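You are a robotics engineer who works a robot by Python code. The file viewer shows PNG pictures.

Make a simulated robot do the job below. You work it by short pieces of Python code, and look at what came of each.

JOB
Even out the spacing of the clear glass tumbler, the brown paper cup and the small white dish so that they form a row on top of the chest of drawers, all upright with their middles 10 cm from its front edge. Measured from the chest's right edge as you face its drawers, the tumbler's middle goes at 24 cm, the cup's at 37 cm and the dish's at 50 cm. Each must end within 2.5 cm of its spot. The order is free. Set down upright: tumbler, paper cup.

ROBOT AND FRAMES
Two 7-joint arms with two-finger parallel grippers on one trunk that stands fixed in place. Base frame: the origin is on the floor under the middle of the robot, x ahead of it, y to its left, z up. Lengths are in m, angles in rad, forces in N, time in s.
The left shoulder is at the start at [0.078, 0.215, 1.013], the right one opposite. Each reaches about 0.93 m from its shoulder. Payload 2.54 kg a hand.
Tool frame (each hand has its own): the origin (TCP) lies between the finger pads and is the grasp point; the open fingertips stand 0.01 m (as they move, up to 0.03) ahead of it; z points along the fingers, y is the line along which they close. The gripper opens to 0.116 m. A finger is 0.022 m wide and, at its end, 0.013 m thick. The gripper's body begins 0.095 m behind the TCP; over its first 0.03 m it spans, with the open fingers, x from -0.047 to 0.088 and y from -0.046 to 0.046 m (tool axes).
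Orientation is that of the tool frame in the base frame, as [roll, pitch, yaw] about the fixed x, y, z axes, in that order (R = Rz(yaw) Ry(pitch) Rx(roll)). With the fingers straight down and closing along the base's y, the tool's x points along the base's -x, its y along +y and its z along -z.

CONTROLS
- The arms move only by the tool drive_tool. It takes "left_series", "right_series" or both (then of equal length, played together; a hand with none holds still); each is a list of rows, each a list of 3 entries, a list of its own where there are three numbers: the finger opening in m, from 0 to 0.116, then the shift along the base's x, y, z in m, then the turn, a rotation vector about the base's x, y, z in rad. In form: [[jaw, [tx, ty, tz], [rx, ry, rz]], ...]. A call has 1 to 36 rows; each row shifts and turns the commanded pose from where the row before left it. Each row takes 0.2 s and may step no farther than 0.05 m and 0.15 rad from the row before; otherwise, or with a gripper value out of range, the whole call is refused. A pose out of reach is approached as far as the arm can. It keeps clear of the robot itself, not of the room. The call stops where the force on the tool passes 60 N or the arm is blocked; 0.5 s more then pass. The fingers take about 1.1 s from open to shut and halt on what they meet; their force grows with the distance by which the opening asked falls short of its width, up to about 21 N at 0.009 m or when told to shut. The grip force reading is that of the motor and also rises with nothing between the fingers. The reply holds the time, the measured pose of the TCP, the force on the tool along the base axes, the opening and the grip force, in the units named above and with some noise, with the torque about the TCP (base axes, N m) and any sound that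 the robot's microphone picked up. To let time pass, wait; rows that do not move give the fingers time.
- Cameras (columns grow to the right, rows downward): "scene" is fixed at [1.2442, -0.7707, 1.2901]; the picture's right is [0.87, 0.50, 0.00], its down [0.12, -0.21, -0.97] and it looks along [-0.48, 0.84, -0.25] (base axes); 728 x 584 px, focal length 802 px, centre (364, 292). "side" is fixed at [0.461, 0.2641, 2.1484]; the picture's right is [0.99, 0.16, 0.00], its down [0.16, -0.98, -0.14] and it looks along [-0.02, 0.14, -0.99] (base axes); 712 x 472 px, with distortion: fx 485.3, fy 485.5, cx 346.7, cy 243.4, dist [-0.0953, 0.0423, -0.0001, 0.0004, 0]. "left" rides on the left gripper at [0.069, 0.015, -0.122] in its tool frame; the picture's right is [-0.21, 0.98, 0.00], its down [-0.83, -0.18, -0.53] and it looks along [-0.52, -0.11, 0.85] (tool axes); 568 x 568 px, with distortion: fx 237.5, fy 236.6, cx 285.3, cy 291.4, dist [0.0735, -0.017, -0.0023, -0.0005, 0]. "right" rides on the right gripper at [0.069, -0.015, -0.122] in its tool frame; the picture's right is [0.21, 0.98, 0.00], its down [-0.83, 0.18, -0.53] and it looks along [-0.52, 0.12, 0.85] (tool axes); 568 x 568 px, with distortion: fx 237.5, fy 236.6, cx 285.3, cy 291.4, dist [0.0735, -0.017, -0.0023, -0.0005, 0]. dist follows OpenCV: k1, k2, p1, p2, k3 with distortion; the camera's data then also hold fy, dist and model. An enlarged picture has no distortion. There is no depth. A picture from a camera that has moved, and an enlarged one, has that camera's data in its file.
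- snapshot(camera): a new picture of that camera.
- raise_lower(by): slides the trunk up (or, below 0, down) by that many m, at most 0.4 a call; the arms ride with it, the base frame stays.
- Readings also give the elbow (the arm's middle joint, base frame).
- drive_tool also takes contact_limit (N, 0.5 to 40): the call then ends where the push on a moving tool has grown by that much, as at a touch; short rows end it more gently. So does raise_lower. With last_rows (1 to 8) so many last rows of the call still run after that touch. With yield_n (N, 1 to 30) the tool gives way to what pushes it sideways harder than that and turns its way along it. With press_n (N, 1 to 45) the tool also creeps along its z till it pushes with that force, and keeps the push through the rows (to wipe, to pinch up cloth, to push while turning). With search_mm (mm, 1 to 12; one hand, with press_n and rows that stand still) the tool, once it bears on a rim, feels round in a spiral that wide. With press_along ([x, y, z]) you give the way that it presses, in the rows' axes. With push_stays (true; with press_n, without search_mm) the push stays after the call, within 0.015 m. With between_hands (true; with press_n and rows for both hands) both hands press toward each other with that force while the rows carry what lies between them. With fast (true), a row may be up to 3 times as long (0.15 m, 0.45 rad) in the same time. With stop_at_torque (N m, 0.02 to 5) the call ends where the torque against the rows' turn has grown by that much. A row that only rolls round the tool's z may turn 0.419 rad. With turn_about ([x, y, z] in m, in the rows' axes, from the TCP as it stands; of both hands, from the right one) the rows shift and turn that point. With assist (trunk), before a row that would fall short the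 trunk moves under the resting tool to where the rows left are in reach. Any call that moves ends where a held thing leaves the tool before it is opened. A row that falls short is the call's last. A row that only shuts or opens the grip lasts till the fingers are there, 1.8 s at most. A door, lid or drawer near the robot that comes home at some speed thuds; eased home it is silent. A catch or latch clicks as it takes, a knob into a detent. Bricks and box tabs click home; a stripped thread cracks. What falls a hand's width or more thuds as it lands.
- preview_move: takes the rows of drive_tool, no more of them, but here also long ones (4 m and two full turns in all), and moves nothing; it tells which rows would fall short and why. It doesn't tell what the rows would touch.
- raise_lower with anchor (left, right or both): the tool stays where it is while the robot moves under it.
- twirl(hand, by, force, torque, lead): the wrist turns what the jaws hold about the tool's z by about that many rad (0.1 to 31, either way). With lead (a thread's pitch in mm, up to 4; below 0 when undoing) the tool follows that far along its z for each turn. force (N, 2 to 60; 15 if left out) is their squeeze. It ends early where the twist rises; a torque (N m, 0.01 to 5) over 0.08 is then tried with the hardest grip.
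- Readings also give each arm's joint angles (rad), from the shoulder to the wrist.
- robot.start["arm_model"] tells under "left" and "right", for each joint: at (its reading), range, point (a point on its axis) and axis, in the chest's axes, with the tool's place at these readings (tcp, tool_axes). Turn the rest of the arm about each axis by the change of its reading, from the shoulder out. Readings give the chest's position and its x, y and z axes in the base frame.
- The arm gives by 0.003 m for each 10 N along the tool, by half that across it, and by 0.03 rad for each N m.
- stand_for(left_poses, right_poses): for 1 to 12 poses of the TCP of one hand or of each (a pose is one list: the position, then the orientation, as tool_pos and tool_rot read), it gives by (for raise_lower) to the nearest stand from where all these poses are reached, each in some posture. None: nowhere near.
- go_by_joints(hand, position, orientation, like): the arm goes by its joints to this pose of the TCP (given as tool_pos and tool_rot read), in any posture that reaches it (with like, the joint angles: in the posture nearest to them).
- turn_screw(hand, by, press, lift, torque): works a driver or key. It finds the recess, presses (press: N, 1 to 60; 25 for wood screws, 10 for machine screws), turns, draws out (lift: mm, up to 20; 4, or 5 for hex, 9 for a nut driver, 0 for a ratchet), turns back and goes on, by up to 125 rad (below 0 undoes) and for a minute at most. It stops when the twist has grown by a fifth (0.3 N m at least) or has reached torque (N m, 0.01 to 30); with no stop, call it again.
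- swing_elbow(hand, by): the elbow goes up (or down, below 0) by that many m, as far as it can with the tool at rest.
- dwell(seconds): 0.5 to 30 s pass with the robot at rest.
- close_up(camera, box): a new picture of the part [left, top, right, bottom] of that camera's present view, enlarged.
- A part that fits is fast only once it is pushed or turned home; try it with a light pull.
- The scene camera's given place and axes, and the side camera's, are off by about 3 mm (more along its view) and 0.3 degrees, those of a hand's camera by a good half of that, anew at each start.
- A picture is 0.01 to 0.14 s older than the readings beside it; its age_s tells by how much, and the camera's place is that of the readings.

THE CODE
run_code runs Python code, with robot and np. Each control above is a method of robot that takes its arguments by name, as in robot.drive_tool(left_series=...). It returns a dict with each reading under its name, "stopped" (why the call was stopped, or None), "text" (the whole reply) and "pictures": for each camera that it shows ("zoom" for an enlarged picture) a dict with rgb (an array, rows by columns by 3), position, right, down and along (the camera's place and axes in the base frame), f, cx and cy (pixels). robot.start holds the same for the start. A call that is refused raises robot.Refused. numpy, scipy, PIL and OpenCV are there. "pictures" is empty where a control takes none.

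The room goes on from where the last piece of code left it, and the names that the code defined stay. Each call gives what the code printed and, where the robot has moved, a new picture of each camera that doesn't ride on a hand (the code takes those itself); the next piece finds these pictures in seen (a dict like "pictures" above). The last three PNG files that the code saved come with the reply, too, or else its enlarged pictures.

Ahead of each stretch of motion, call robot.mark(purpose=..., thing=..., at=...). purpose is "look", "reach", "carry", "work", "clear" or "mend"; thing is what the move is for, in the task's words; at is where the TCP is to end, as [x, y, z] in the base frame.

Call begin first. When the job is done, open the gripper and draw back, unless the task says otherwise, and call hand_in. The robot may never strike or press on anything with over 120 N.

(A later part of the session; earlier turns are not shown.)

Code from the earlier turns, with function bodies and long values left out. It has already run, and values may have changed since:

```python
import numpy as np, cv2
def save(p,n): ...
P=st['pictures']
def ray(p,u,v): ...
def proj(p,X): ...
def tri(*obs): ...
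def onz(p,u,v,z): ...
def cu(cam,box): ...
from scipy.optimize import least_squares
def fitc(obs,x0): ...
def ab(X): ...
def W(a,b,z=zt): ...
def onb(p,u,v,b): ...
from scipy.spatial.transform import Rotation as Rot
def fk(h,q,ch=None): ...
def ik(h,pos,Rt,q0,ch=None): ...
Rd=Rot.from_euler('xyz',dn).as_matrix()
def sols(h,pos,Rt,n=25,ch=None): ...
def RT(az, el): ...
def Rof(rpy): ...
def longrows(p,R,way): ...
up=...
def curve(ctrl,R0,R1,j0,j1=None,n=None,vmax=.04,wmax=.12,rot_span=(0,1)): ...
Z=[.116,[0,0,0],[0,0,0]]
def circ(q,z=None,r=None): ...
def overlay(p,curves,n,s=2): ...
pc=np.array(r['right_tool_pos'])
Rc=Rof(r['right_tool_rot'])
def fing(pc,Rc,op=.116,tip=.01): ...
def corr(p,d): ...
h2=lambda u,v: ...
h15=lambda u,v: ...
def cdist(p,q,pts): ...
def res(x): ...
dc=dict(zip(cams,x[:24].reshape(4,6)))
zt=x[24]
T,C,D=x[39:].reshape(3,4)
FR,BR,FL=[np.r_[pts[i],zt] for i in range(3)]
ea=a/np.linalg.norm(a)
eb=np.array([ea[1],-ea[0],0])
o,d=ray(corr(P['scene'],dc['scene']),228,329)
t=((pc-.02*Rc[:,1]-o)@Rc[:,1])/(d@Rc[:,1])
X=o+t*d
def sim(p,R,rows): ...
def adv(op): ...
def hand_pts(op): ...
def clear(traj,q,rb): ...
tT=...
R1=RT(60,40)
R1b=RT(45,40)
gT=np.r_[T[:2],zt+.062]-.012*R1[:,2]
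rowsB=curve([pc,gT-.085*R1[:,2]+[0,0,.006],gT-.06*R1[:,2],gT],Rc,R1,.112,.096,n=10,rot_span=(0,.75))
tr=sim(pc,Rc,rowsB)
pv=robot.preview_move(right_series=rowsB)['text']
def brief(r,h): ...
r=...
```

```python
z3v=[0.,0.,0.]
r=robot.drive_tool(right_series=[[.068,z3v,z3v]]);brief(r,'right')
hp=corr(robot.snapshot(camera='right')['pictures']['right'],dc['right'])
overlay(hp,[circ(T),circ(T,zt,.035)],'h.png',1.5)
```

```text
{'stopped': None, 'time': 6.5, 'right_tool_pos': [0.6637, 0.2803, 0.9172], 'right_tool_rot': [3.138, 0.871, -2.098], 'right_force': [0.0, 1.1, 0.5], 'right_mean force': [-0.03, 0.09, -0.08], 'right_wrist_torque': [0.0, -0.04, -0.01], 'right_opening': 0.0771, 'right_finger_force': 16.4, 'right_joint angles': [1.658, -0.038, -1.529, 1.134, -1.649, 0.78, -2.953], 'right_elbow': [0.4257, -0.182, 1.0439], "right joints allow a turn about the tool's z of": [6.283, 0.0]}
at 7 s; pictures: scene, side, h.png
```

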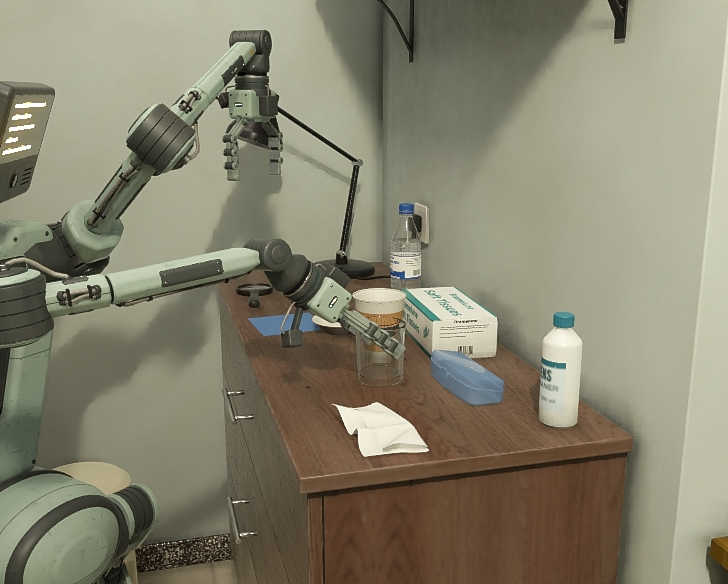

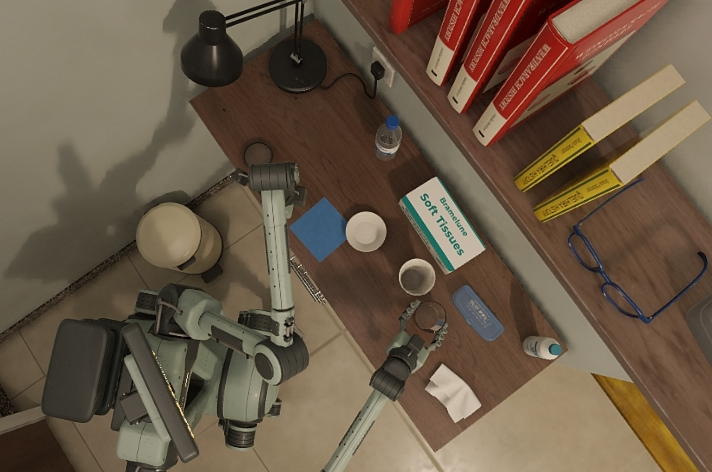

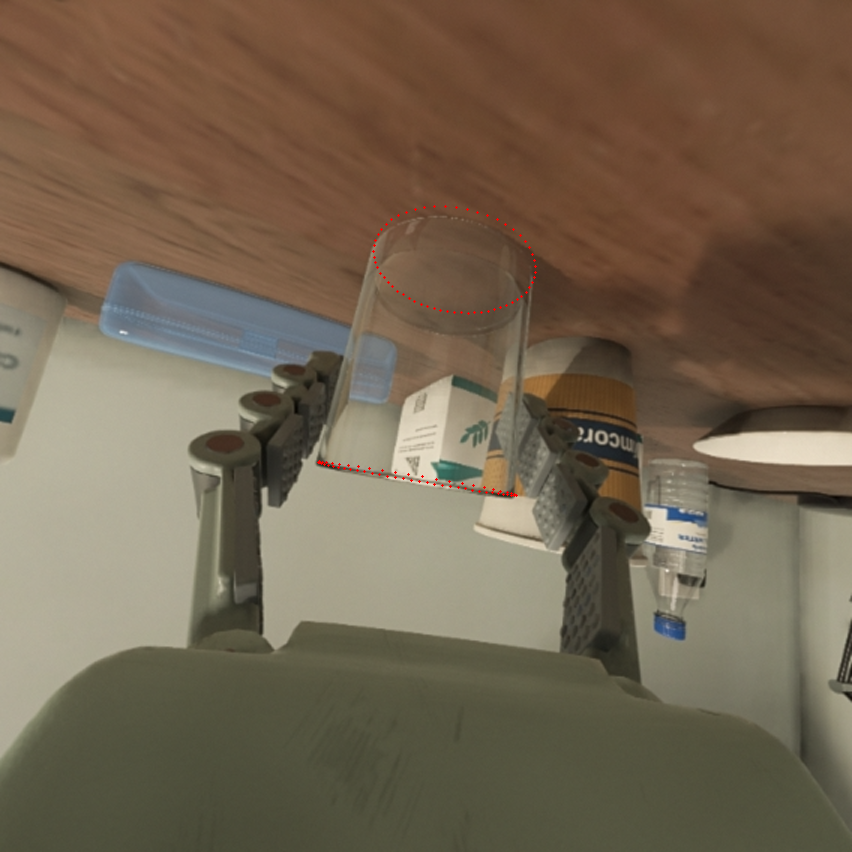

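```python
def pose(r,h): return np.array(r[h+'_tool_pos']),Rof(r[h+'_tool_rot'])
pc,Rc=pose(r,'right')
Rz=Rot.from_euler('z',-15,degrees=True).as_matrix();R1b=Rz@Rc
off=Rz@(pc-np.r_[T[:2],zt]);tT=W(.24,.1)+off
ez=np.array([0,0,1.])
rowsC=curve([pc,pc+.04*ez+[0,-.004,0],tT+.04*ez,tT+.006*ez],Rc,R1b,.068,n=10)
pv=robot.preview_move(right_series=rowsC)['text'];print(pv,tT)
if pv.startswith('every'):
    robot.mark(purpose='carry',thing='clear glass tumbler',at=[float(x) for x in tT])
    r=robot.drive_tool(right_series=rowsC);brief(r,'right')
    if r['stopped'] is None:
        dz=float(tT[2]-.002-r['right_tool_pos'][2])
        r=robot.drive_tool(right_series=[[.068,[0,0,dz/4],z3v]]*4,contact_limit=4.0);brief(r,'right')
    hp=corr(robot.snapshot(camera='right')['pictures']['right'],dc['right'])
    Tn=np.r_[W(.24,.1)[:2],T[2:]]
    overlay(hp,[circ(Tn),circ(Tn,zt,.035),circ(C)],'h.png',1.5)
    save(cu('scene',[250,290,425,430]),'a.png')
```

```text
every row is in reach [0.6433 0.18   0.9103]
{'stopped': None, 'time': 8.9, 'right_tool_pos': [0.6434, 0.1786, 0.9178], 'right_tool_rot': [3.14, 0.873, -2.354], 'right_force': [1.5, 0.9, -1.8], 'right_wrist_torque': [0.01, 0.06, -0.01], 'right_opening': 0.0771, 'right_finger_force': 20.5, 'right_joint angles': [1.742, 0.229, -1.623, 1.571, -1.967, 0.846, -2.372], 'right_elbow': [0.4165, -0.2753, 1.0712], "right joints allow a turn about the tool's z of": [6.109, -0.698]}
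{'stopped': "stopped in row 3 (right hand): the force on the tool changed by as much as was asked; the commanded pose now lies on the row's line, as far along as the tool got", 'time': 9.9, 'right_tool_pos': [0.6435, 0.1787, 0.9177], 'right_tool_rot': [3.139, 0.874, -2.355], 'right_force': [0.4, -1.1, -0.8], 'right_wrist_torque': [0.07, 0.01, -0.02], 'right_opening': 0.0771, 'right_finger_force': 20.7, 'right_joint angles': [1.74, 0.229, -1.623, 1.571, -1.967, 0.846, -2.372], 'right_elbow': [0.42, -0.277, 1.0696], "right joints allow a turn about the tool's z of": [6.109, -0.698]}
at 10 s; pictures: scene, side, h.png, a.png
```

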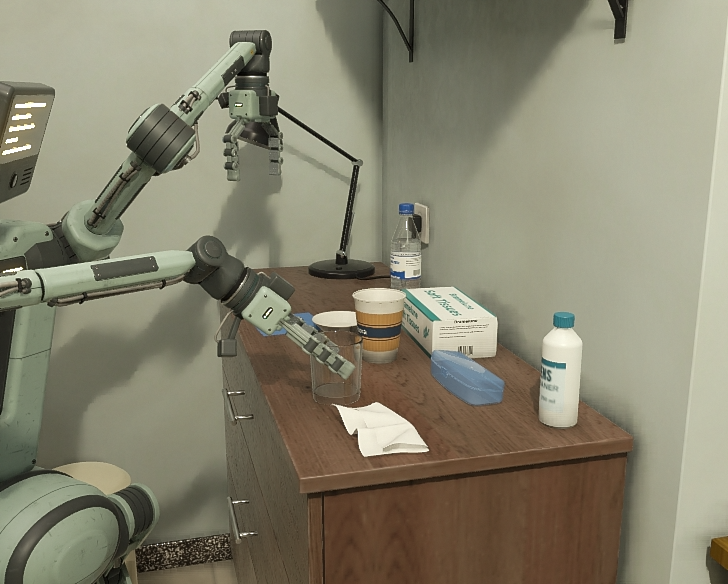

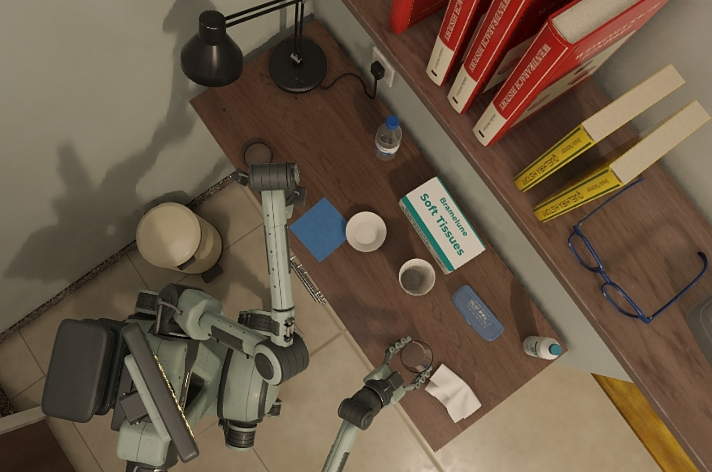

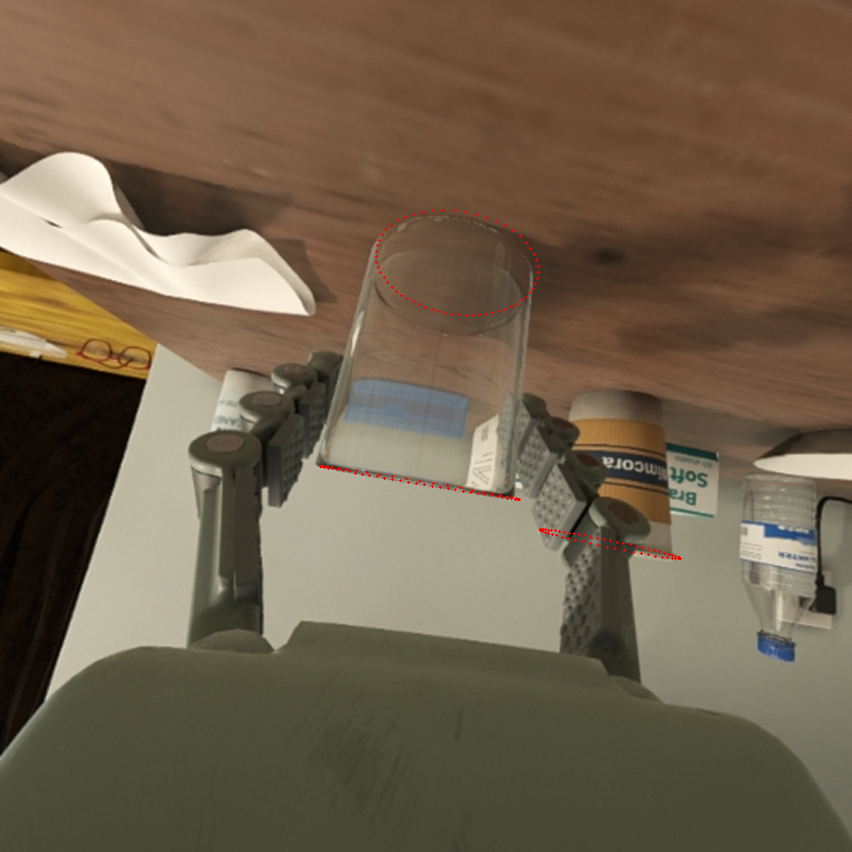

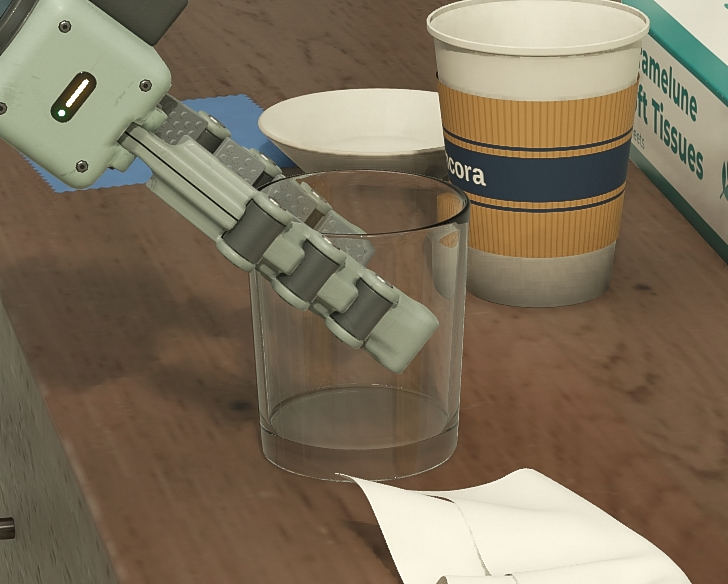

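```python
def W(a,b,z=None):
    X=FR+a*ea+b*eb;X[2]=zt if z is None else z;return X
pc,Rc=pose(r,'right');Tn=np.r_[(pc-off)[:2],T[2:]];print(ab(Tn))
for az,el in ((45,38),(48,38),(45,35)):
    R2=RT(az,el);R2b=RT(42,el)
    gC=np.r_[C[:2],zt+.070]-.012*R2[:,2];tC=W(.37,.1,zt+.070)-.012*R2b[:,2];preC=gC-.085*R2[:,2]
    mid=pc-.06*Rc[:,2]+.01*ez
    rowsD=curve([pc,pc-.09*Rc[:,2]+.01*ez,pc-.09*Rc[:,2]+.03*ez+.01*ea,preC-.08*R2[:,2]-.02*ez,preC],Rc,R2,.106,n=13)
    tr=sim(pc,Rc,rowsD)
    rowsE=curve([preC,gC],R2,R2,.104,n=6);rowsF=curve([gC,gC+.04*ez,tC+.04*ez,tC],R2,R2b,.08,n=10)
    print(az,el,clear(tr,Tn,.036),clear(tr,C,.029),clear(sim(preC,R2,rowsE+rowsF),Tn,.036),clear([(tC-k*R2b[:,2],R2b,.104) for k in (0,.02,.04,.06)],Tn,.036),robot.preview_move(right_series=rowsD+rowsE+rowsF)['text'],ik('right',gC,R2,r['right_joint angles'])[0])
print([np.r_[ab(p),p[2]-zt].round(3) for p,_,_ in tr[2::3]])
```

```text
[0.2389 0.0992]
45 38 0.0134 0.0374 0.0268 0.0151 every row is in reach [ 1.7208 -0.2697 -1.5882  1.1543 -2.0786  0.8776 -2.2594]
48 38 0.0134 0.0374 0.0268 0.0151 every row is in reach [ 1.7124 -0.2566 -1.5835  1.1524 -2.038   0.8441 -2.3309]
45 35 0.0134 0.0381 0.0268 0.0152 every row is in reach [ 1.6809 -0.2549 -1.5676  1.1883 -2.1764  0.8682 -2.2183]
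[array([0.238, 0.085, 0.075]), array([0.239, 0.074, 0.086]), array([0.241, 0.061, 0.101]), array([0.247, 0.048, 0.118]), array([0.266, 0.041, 0.135]), array([0.291, 0.045, 0.143]), array([0.317, 0.054, 0.146]), array([0.342, 0.067, 0.145]), array([0.363, 0.081, 0.143]), array([0.38 , 0.096, 0.139]), array([0.391, 0.111, 0.134]), array([0.397, 0.125, 0.129]), array([0.397, 0.133, 0.126])]
at 10 s; pictures: scene, side
```

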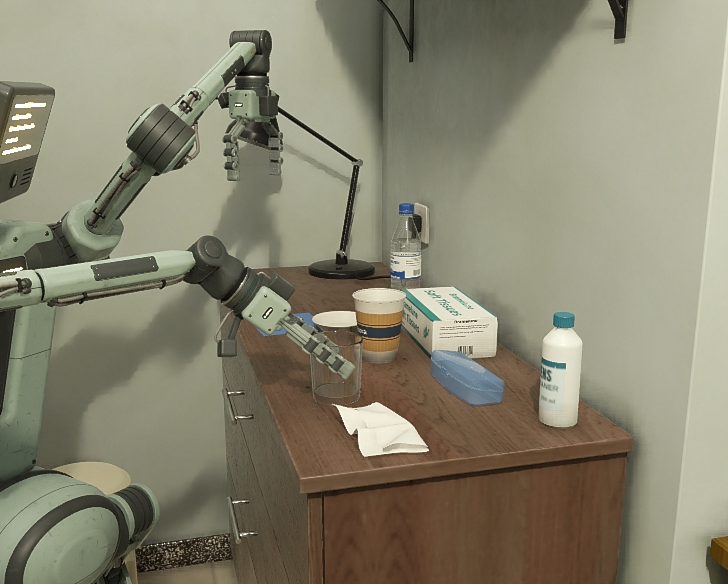

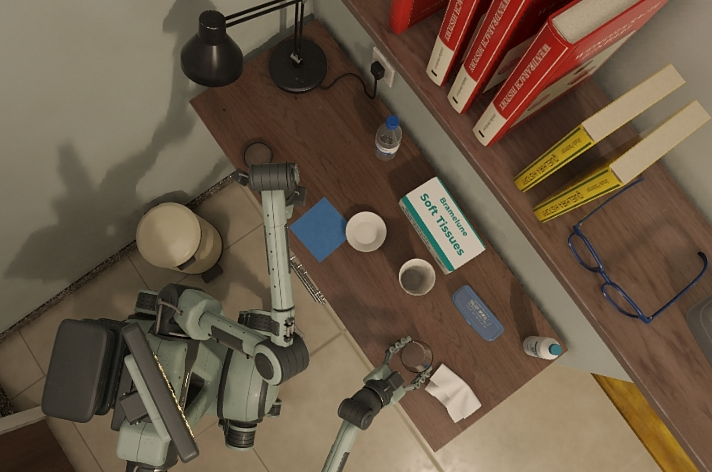

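```python
R2=RT(45,38);R2b=RT(40,38)
gC=np.r_[C[:2],zt+.070]-.012*R2[:,2];preC=gC-.085*R2[:,2]
rowsD=curve([pc,pc-.09*Rc[:,2]+.01*ez,pc-.09*Rc[:,2]+.03*ez+.01*ea,preC-.08*R2[:,2]-.02*ez,preC],Rc,R2,.108,n=13)
robot.mark(purpose='clear',thing='clear glass tumbler',at=[float(x) for x in pc])
r=robot.drive_tool(right_series=[[.108,z3v,z3v]]);brief(r,'right')
if r['right_opening']>.102:
    robot.mark(purpose='reach',thing='brown paper cup',at=[float(x) for x in gC])
    r=robot.drive_tool(right_series=rowsD);brief(r,'right');print(preC)
hp=corr(robot.snapshot(camera='right')['pictures']['right'],dc['right'])
overlay(hp,[circ(Tn),circ(C),circ(C,zt,.030),circ(C,zt+.08,.041),circ(D)],'h.png',2)
```

```text
{'stopped': None, 'time': 10.9, 'right_tool_pos': [0.6434, 0.1787, 0.9177], 'right_tool_rot': [3.14, 0.874, -2.354], 'right_force': [-0.5, -0.1, 0.4], 'right_mean force': [-0.06, -0.12, 0.19], 'right_wrist_torque': [0.0, 0.02, 0.0], 'right_opening': 0.1073, 'right_finger_force': 0.1, 'right_joint angles': [1.74, 0.229, -1.623, 1.571, -1.967, 0.846, -2.372], 'right_elbow': [0.42, -0.277, 1.0696], "right joints allow a turn about the tool's z of": [6.109, -0.698]}
{'stopped': None, 'time': 14.1, 'right_tool_pos': [0.5638, 0.3228, 0.9794], 'right_tool_rot': [-3.139, 0.904, -2.355], 'right_force': [0.1, 0.5, -0.2], 'right_wrist_torque': [0.0, 0.0, -0.01], 'right_opening': 0.1073, 'right_finger_force': 0.0, 'right_joint angles': [1.869, -0.141, -1.564, 1.408, -1.993, 0.981, -2.152], 'right_elbow': [0.4087, -0.1456, 1.1122], "right joints allow a turn about the tool's z of": [5.585, -0.873]}
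[0.5628 0.3231 0.9786]
at 14 s; pictures: scene, side, h.png
```

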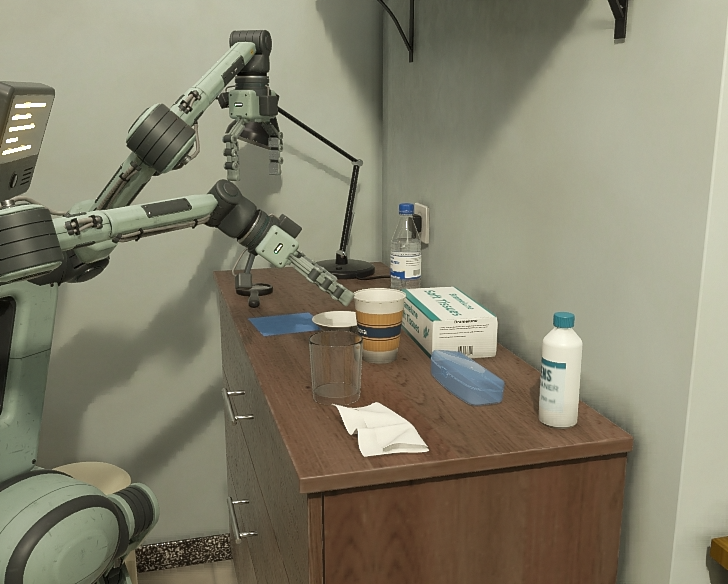

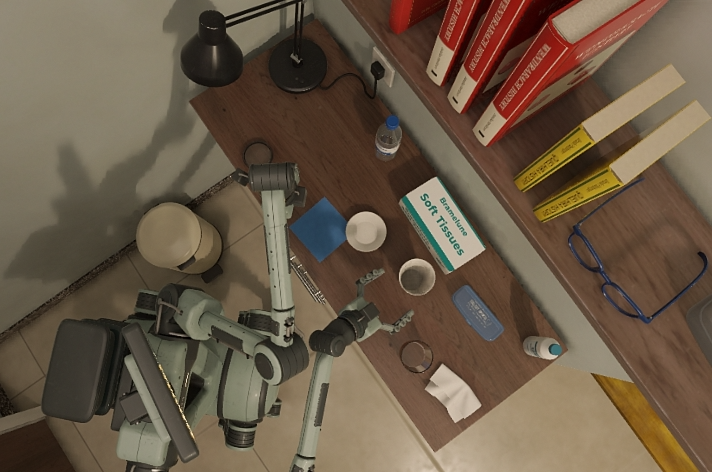

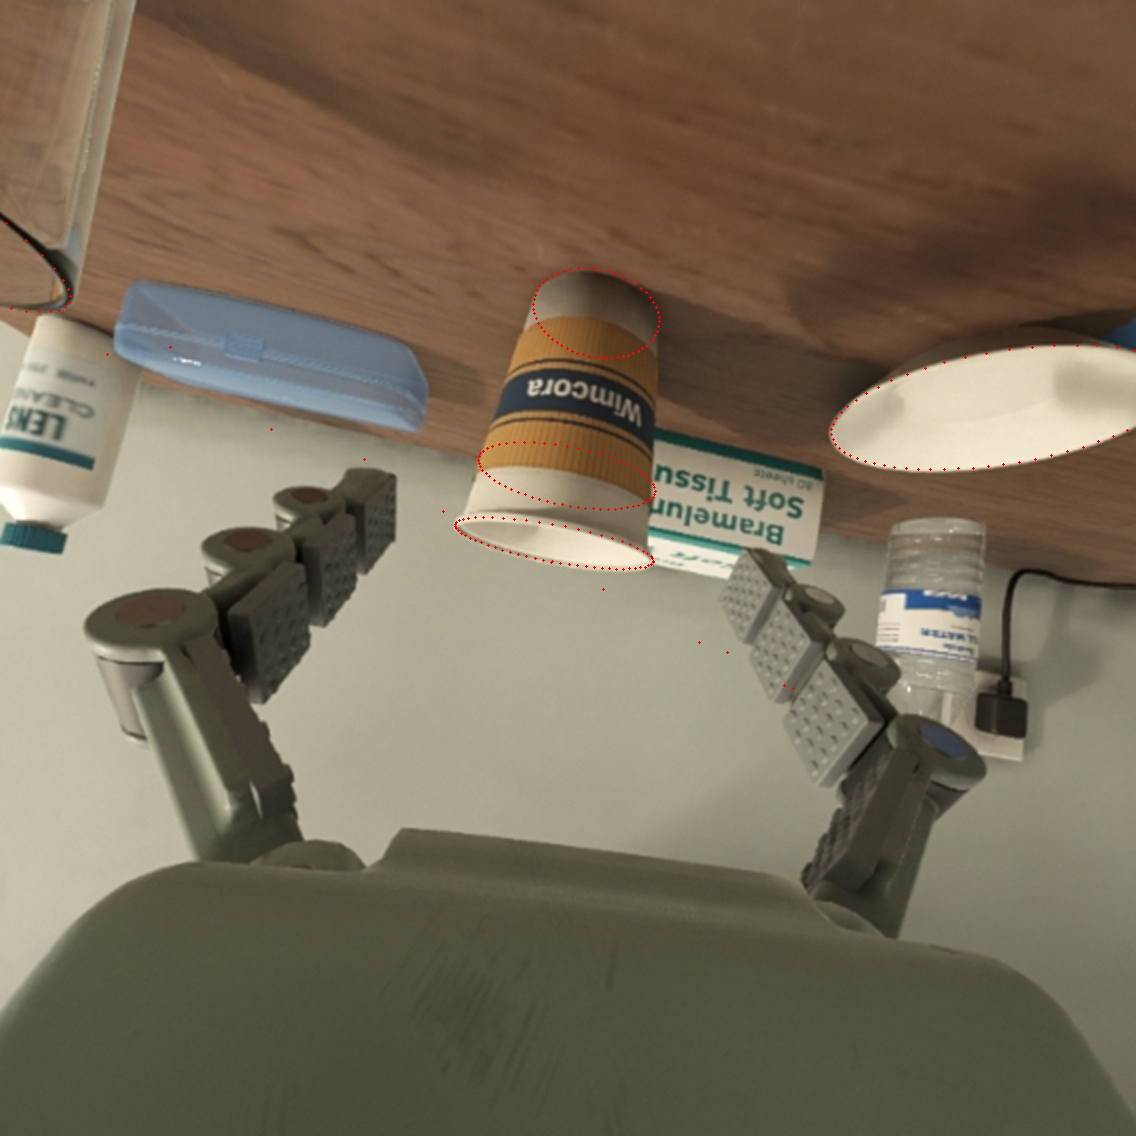

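```python
hpD=hp
pc,Rc=pose(r,'right')
rowsE=curve([pc,gC],Rc,R2,.108,.102,n=6)
print(clear(sim(pc,Rc,rowsE),C,.030))
robot.mark(purpose='reach',thing='brown paper cup',at=[float(x) for x in gC])
r=robot.drive_tool(right_series=rowsE+[[.0785,z3v,z3v]]);brief(r,'right');print(gC)
hp=corr(robot.snapshot(camera='right')['pictures']['right'],dc['right'])
overlay(hp,[circ(C),circ(C,zt,.030)],'h.png',1.5)
save(cu('scene',[290,260,450,388]),'a.png')
```

```text
0.009
{'stopped': None, 'time': 16.3, 'right_tool_pos': [0.6088, 0.3708, 0.9273], 'right_tool_rot': [3.136, 0.913, -2.362], 'right_force': [-0.6, -0.5, -0.1], 'right_wrist_torque': [-0.01, -0.03, -0.02], 'right_opening': 0.0797, 'right_finger_force': 3.1, 'right_joint angles': [1.758, -0.3, -1.628, 1.107, -2.009, 0.85, -2.269], 'right_elbow': [0.3993, -0.0935, 1.0722], "right joints allow a turn about the tool's z of": [5.585, -0.698]}
[0.6102 0.3704 0.9262]
at 16 s; pictures: scene, side, h.png, a.png
```

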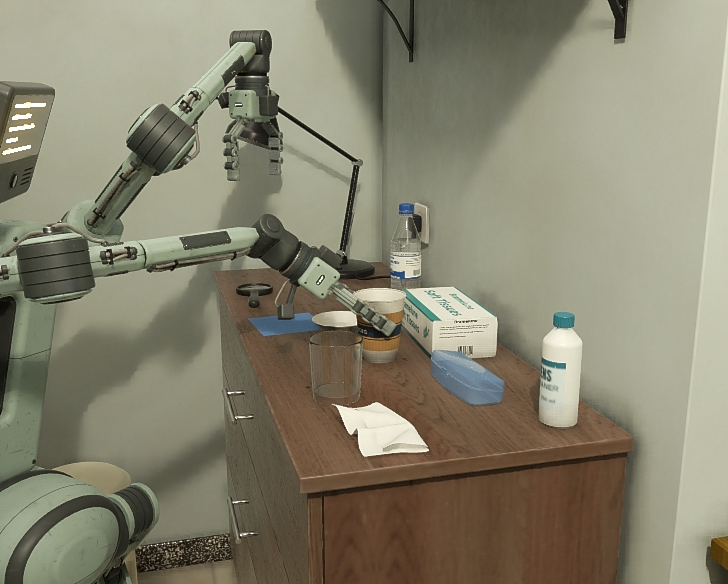

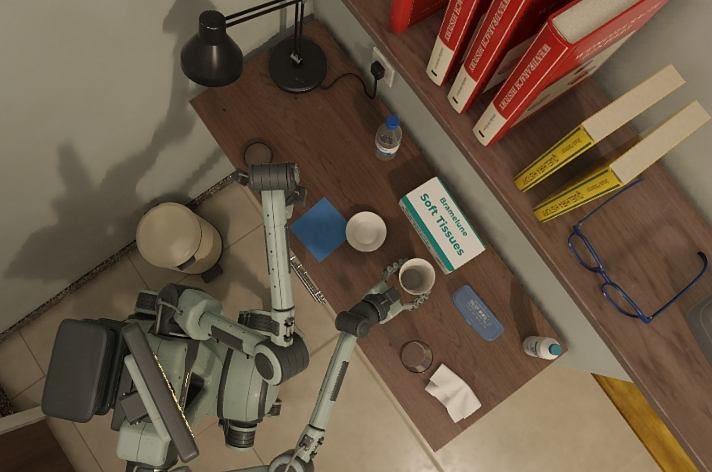

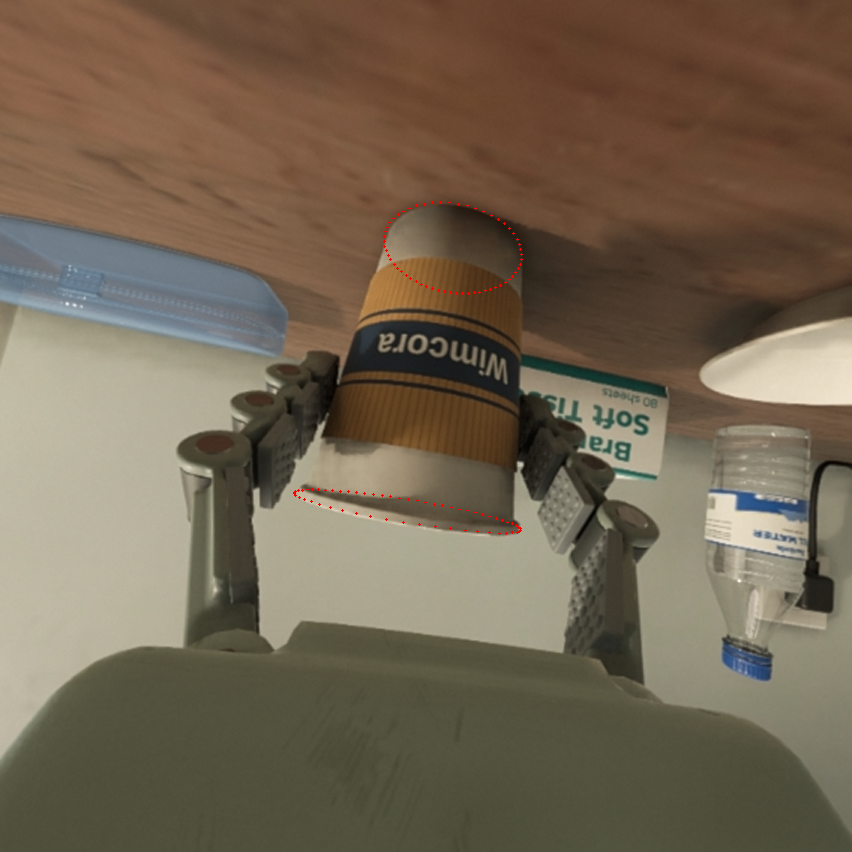

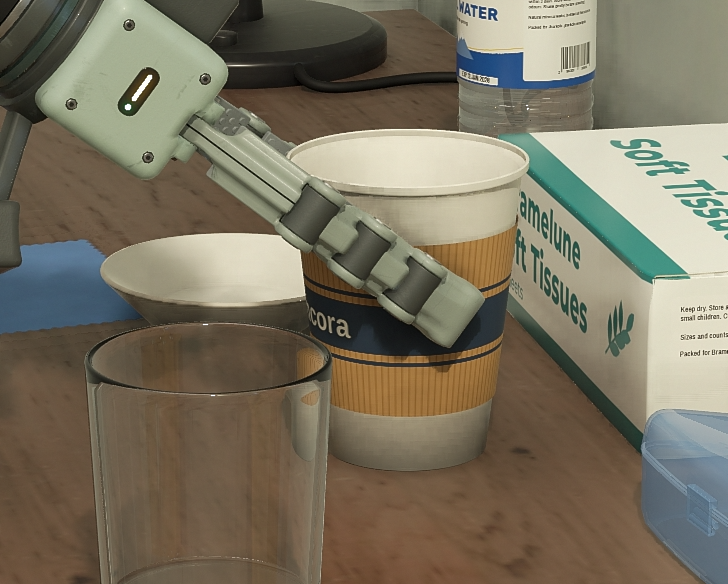

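```python
pc,Rc=pose(r,'right')
Rz=Rot.from_euler('z',-5,degrees=True).as_matrix();R2b=Rz@Rc
off=Rz@(pc-np.r_[C[:2],zt]);tC=W(.37,.1)+off
rowsF=curve([pc,pc+.04*ez,tC+.04*ez,tC+.006*ez],Rc,R2b,.0785,n=10)
pv=robot.preview_move(right_series=rowsF)['text'];print(pv,tC,clear(sim(pc,Rc,rowsF),Tn,.036))
if pv.startswith('every'):
    robot.mark(purpose='carry',thing='brown paper cup',at=[float(x) for x in tC])
    r=robot.drive_tool(right_series=rowsF);brief(r,'right')
    if r['stopped'] is None:
        dz=float(tC[2]-.0005-r['right_tool_pos'][2])
        r=robot.drive_tool(right_series=[[.0785,[0,0,dz/4],z3v]]*4,contact_limit=2.5);brief(r,'right')
    hp=corr(robot.snapshot(camera='right')['pictures']['right'],dc['right'])
    Cn=np.r_[W(.37,.1)[:2],C[2:]]
    overlay(hp,[circ(Cn),circ(Cn,zt,.03),circ(D)],'h.png',1.5)
    save(cu('scene',[250,280,425,420]),'a.png')
```

```text
every row is in reach [0.548  0.2723 0.9273] 0.0284
{'stopped': None, 'time': 18.6, 'right_tool_pos': [0.5499, 0.2735, 0.9318], 'right_tool_rot': [3.138, 0.912, -2.448], 'right_force': [-1.1, 0.5, 0.5], 'right_wrist_torque': [0.02, -0.02, 0.01], 'right_opening': 0.0786, 'right_finger_force': 0.7, 'right_joint angles': [1.84, -0.026, -1.644, 1.648, -2.161, 1.028, -1.894], 'right_elbow': [0.4151, -0.1857, 1.1033], "right joints allow a turn about the tool's z of": [5.585, -1.571]}
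{'stopped': None, 'time': 19.9, 'right_tool_pos': [0.548, 0.2723, 0.9277], 'right_tool_rot': [3.138, 0.912, -2.446], 'right_force': [0.5, 0.4, -0.8], 'right_wrist_torque': [0.0, 0.0, -0.01], 'right_opening': 0.0786, 'right_finger_force': 0.8, 'right_joint angles': [1.833, -0.024, -1.651, 1.655, -2.173, 1.026, -1.885], 'right_elbow': [0.4165, -0.187, 1.1015], "right joints allow a turn about the tool's z of": [5.585, -1.571]}
at 20 s; pictures: scene, side, h.png, a.png
```

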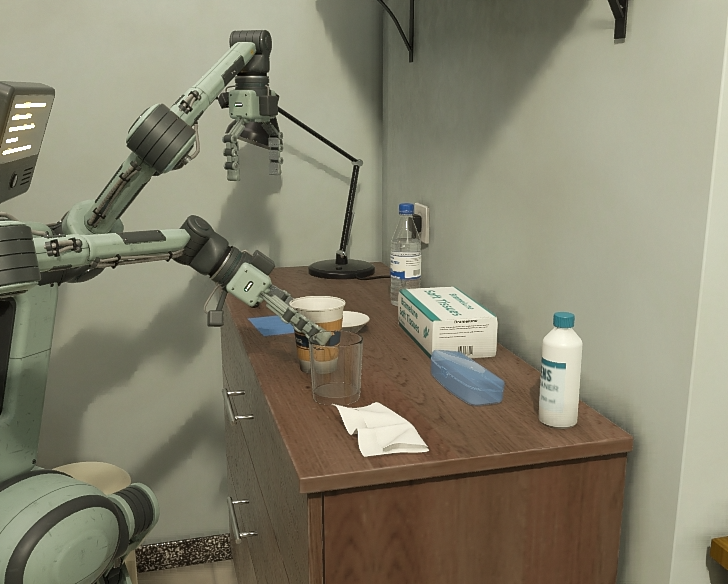

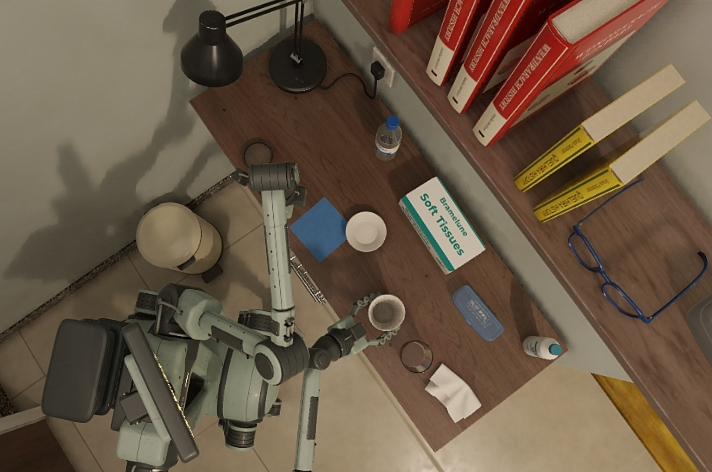

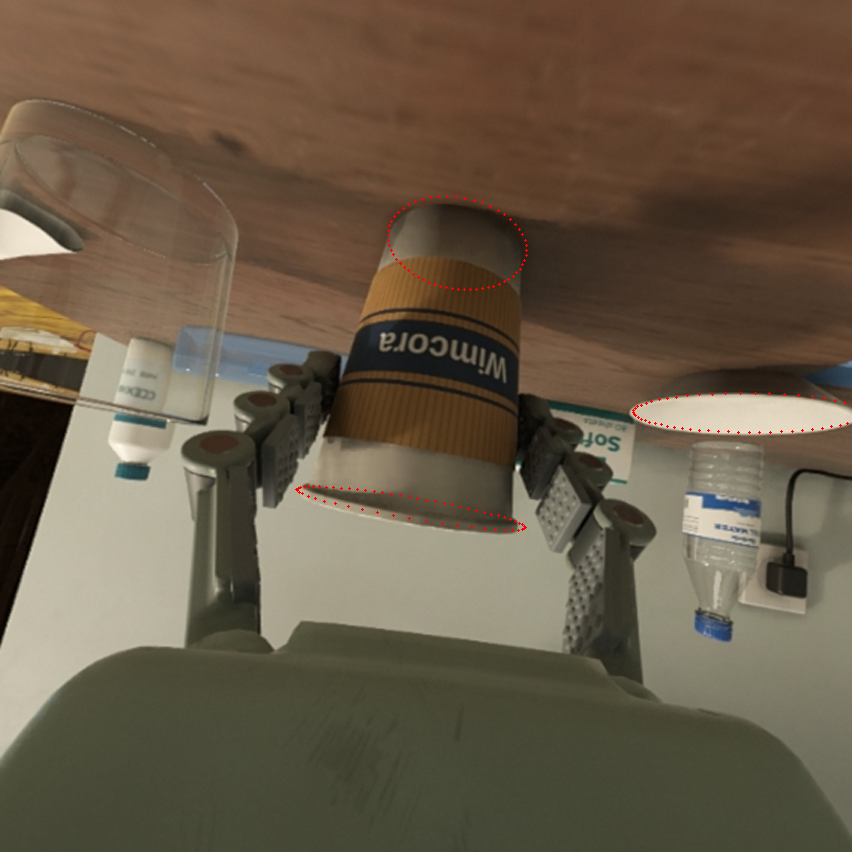

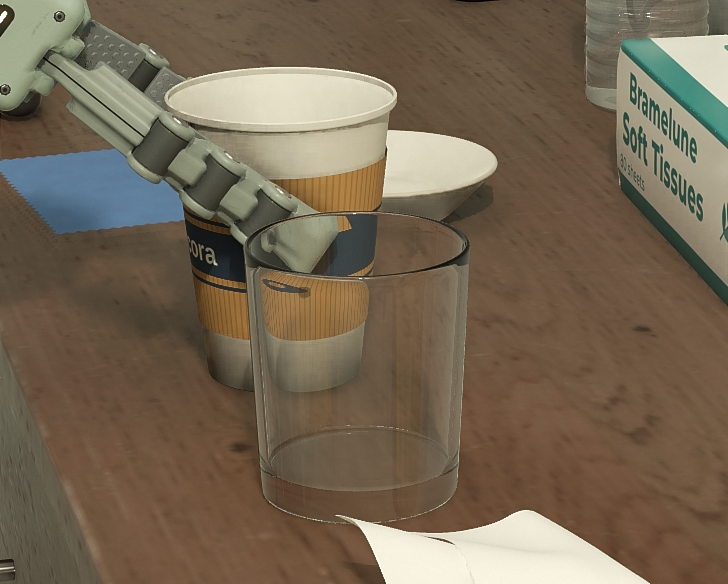

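```python
pc,Rc=pose(r,'right');pl,Rl=pose(r,'left')
gD=np.r_[D[:2],zt+.021];tD=W(.5,.1,zt+.021);preD=gD+.035*ez
for park in (np.array([.49,.05,1.0]),np.array([.48,-.02,1.0]),np.array([.50,-.06,1.0])):
    Rp=RT(32,38)
    back=-Rc[:,2]*[1,1,.6];back/=np.linalg.norm(back)
    rowsG=curve([pc,pc+.10*back,pc+.13*back,park],Rc,Rp,.104,n=13,rot_span=(.3,1))
    tr=sim(pc,Rc,rowsG)
    rowsH=curve([pl,pl+[.09,.01,-.05],preD+.12*ez,preD],Rl,Rd,.116,n=11)
    ll=rowsH+longrows(preD,Rd,[(gD,Rd),(gD+up,Rd),((gD+tD)/2+up,Rd),(tD+up,Rd),(tD,Rd),(tD+[0,0,.05],Rd),(tD+[-.03,.05,.15],Rd)])
    print(park,clear(tr,Tn,.036),clear(tr,Cn,.03),robot.preview_move(right_series=rowsG+[Z]*len(ll),left_series=[Z]*len(rowsG)+ll)['text'])
```

```text
[0.49 0.05 1.  ] 0.0175 0.0089 every row is in reach
[ 0.48 -0.02  1.  ] 0.0177 0.0089 every row is in reach
[ 0.5  -0.06  1.  ] 0.0178 0.0089 every row is in reach
at 20 s; pictures: scene, side
```

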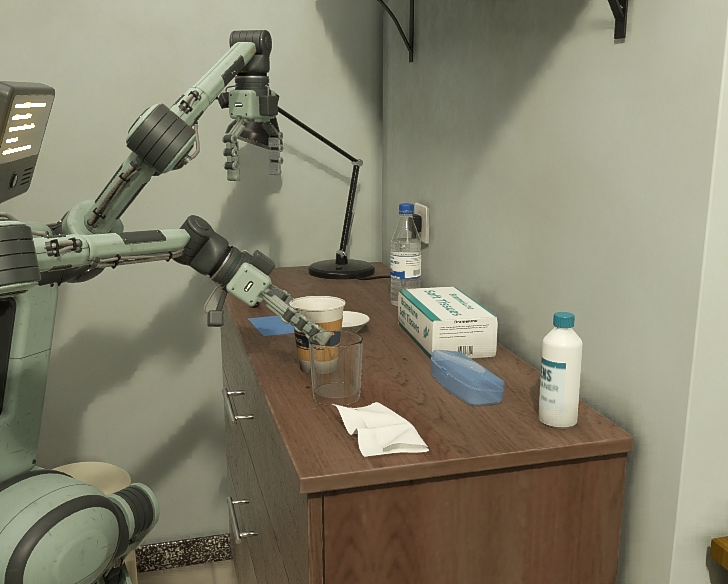

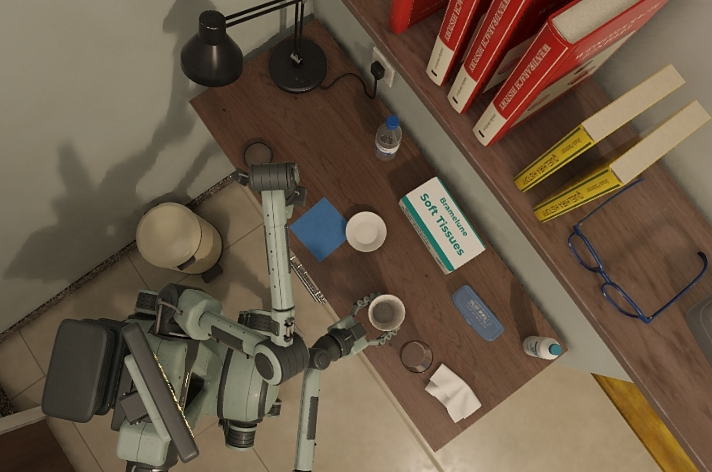

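```python
park=np.array([.48,-.02,1.0])
rowsG=curve([pc,pc+.10*back,pc+.13*back,park],Rc,Rp,.106,n=13,rot_span=(.3,1))
robot.mark(purpose='clear',thing='brown paper cup',at=[float(x) for x in park])
r=robot.drive_tool(right_series=[[.106,z3v,z3v]]+rowsG);brief(r,'right')
if r['stopped'] is None:
    robot.mark(purpose='reach',thing='small white dish',at=[float(x) for x in gD])
    r=robot.drive_tool(left_series=rowsH);print(r['text']);print(preD)
hl=corr(robot.snapshot(camera='left')['pictures']['left'],dc['left'])
pl,Rl=pose(r,'left')
lz=corr(cu('left',[150,130,420,400]),dc['left'])
overlay(lz,[circ(D)]+fing(pl,Rl),'h.png',2)
```

```text
{'stopped': None, 'time': 23.7, 'right_tool_pos': [0.4798, -0.0194, 1.0005], 'right_tool_rot': [3.137, 0.91, -2.592], 'right_force': [0.6, -0.5, 0.0], 'right_wrist_torque': [0.0, 0.04, 0.02], 'right_opening': 0.1053, 'right_finger_force': 0.0, 'right_joint angles': [1.976, 0.815, -1.48, 2.377, -1.916, 1.196, -1.965], 'right_elbow': [0.3096, -0.4585, 1.1158], "right joints allow a turn about the tool's z of": [5.411, -1.047]}
time: 26.3
left_tool_pos: [0.4751, 0.4827, 0.9037]
left_tool_rot: [-3.141, 0.003, 3.141]
left_force: [-0.4, 0.4, -1.2]
left_wrist_torque: [0.01, 0.03, 0.0]
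left_opening: 0.1161
left_finger_force: 0.1
left_joint angles: [1.845, -0.244, 1.531, 1.658, 1.295, 1.651, 1.712]
left_elbow: [0.4104, 0.1492, 1.1066]
right_tool_pos: [0.4798, -0.0189, 1.0]
right_tool_rot: [3.14, 0.909, -2.591]
right_force: [0.5, 0.1, -0.4]
right_wrist_torque: [0.0, -0.01, 0.04]
right_opening: 0.1053
right_finger_force: 0.1
right_joint angles: [1.995, 0.813, -1.501, 2.377, -1.915, 1.187, -1.958]
right_elbow: [0.3114, -0.4607, 1.1198]
left joints allow a turn about the tool's z of: [5.411, -1.222]
trunk travel left (down, up): [-0.25, 0.039]
chest position: [0.0478, -0.0005, 1.0142]
chest axes: [[1.0, 0.0, 0.0], [0.0, 1.0, 0.0001], [0.0, -0.0001, 1.0]]
[0.4757 0.4819 0.9049]
at 26 s; pictures: scene, side, h.png
```

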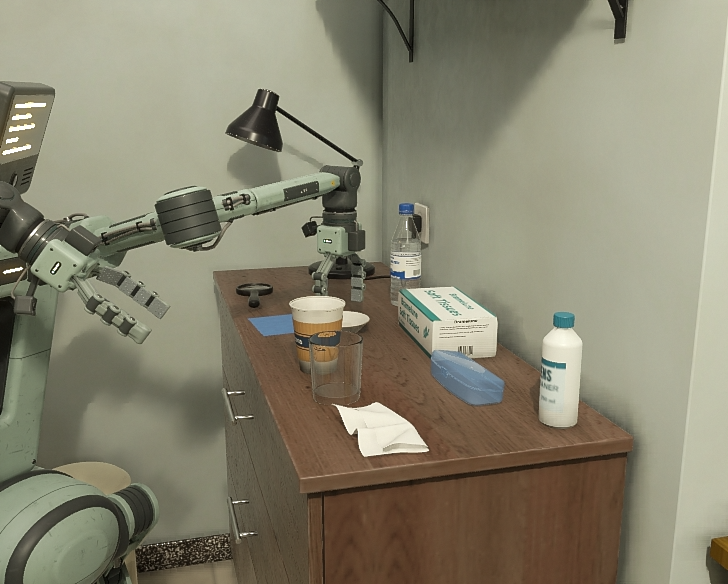

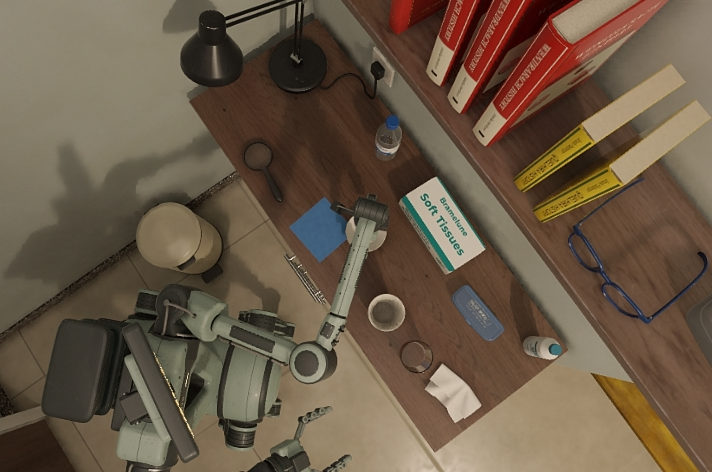

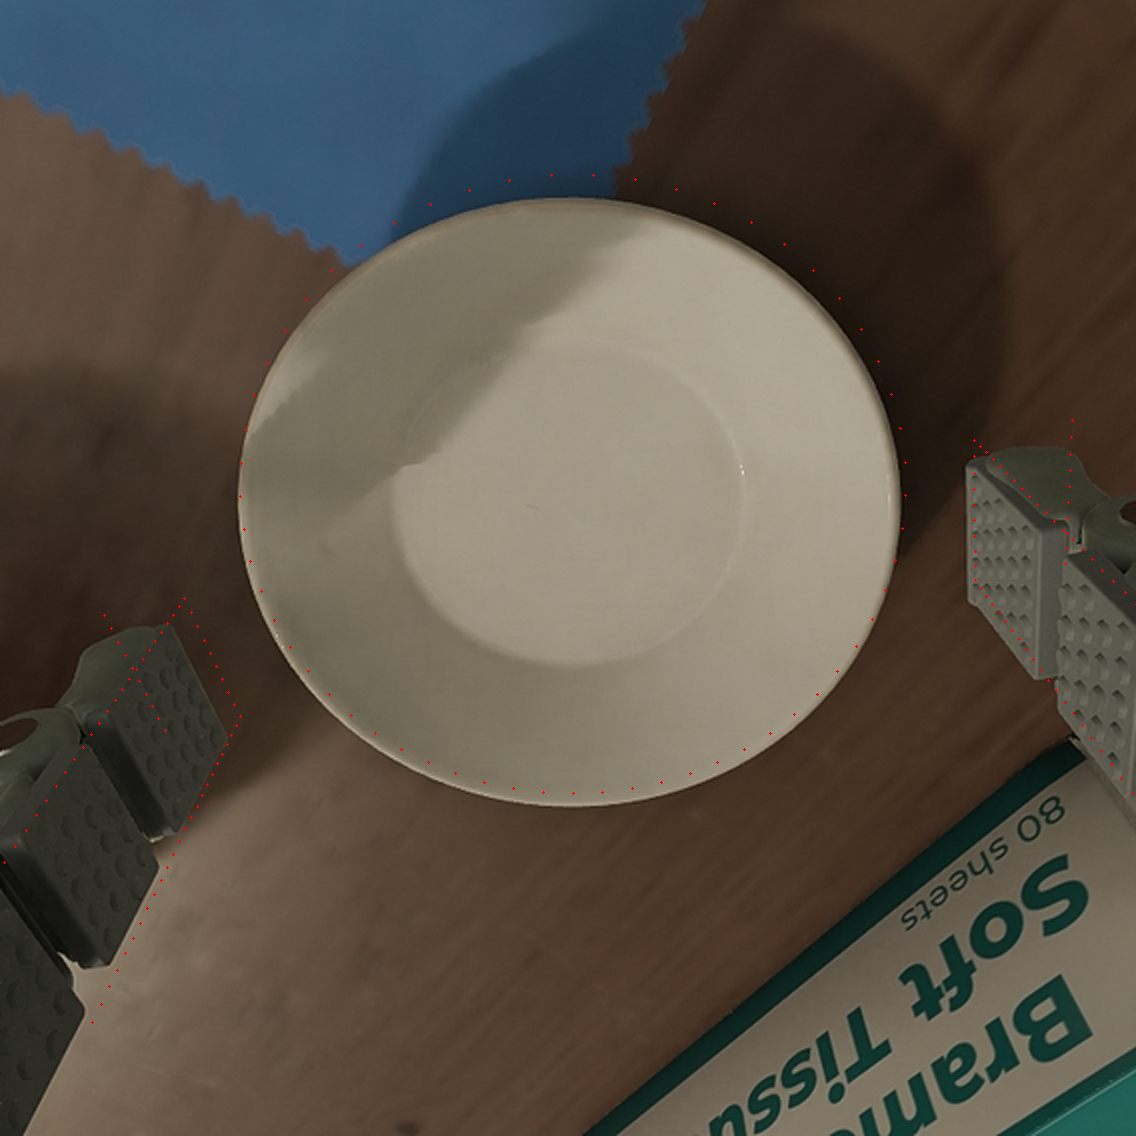

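```python
raw=cu('left',[150,130,420,400])
kn=[(h2(172,624),[.011,-.058,.01]),(h2(229,740),[-.011,-.058,.01]),(h2(966,466),[.011,.058,.01]),(h2(968,602),[-.011,.058,.01])]
rim=[h2(*uv) for uv in [(238,503),(902,503),(570,197),(572,808),(354,265),(281,650),(770,738)]]
def res2(x):
    p=corr(raw,x[:6]);o=list(x[:6]/np.array([.0017,.0017,.003,.003,.003,.003]))
    for uv,t in kn:o+=list((proj(p,pl+Rl@t)[0]-uv)/1.5)
    o+=list(cdist(p,x[6:],rim)/1.0);o+=[(x[9]-.0547)/.0005,(x[8]-D[2])/.002]
    return np.array(o)
s2=least_squares(res2,np.r_[np.zeros(6),D],jac=lambda q:np.stack([(res2(q+e*1e-4)-res2(q-e*1e-4))/2e-4 for e in np.eye(len(q))],1))
print(s2.x,s2.fun.round(1));D2=s2.x[6:];print(D2-D,D2[:3]-pl)
gD=np.r_[D2[:2],zt+.021]
rowsI=curve([pl,np.r_[gD[:2],pl[2]-.004],np.r_[gD[:2],pl[2]-.01],gD],Rl,Rd,.116,n=6)
print(robot.preview_move(left_series=rowsI+curve([gD,gD+.035*ez,tD+.035*ez,tD],Rd,Rd,.1,n=10)+curve([tD,tD+.1*ez,tD+[-.03,.06,.16]],Rd,Rd,.116,n=8))['text'])
```

```text
[ 0.0008 -0.0033 -0.0017  0.0011  0.0007  0.0009  0.4756  0.4827  0.8719
  0.0544] [ 0.5 -1.9 -0.6  0.4  0.2  0.3  0.2 -0.5  0.1 -0.2 -0.  -0.5 -0.1  0.6
  0.2 -1.1  1.2 -1.2 -1.   0.4  1.9 -0.6 -0.8]
[-0.0001  0.0008 -0.0016 -0.0001] [ 0.0005  0.     -0.0318]
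every row is in reach
at 26 s; pictures: scene, side, 116_zoom.png
```

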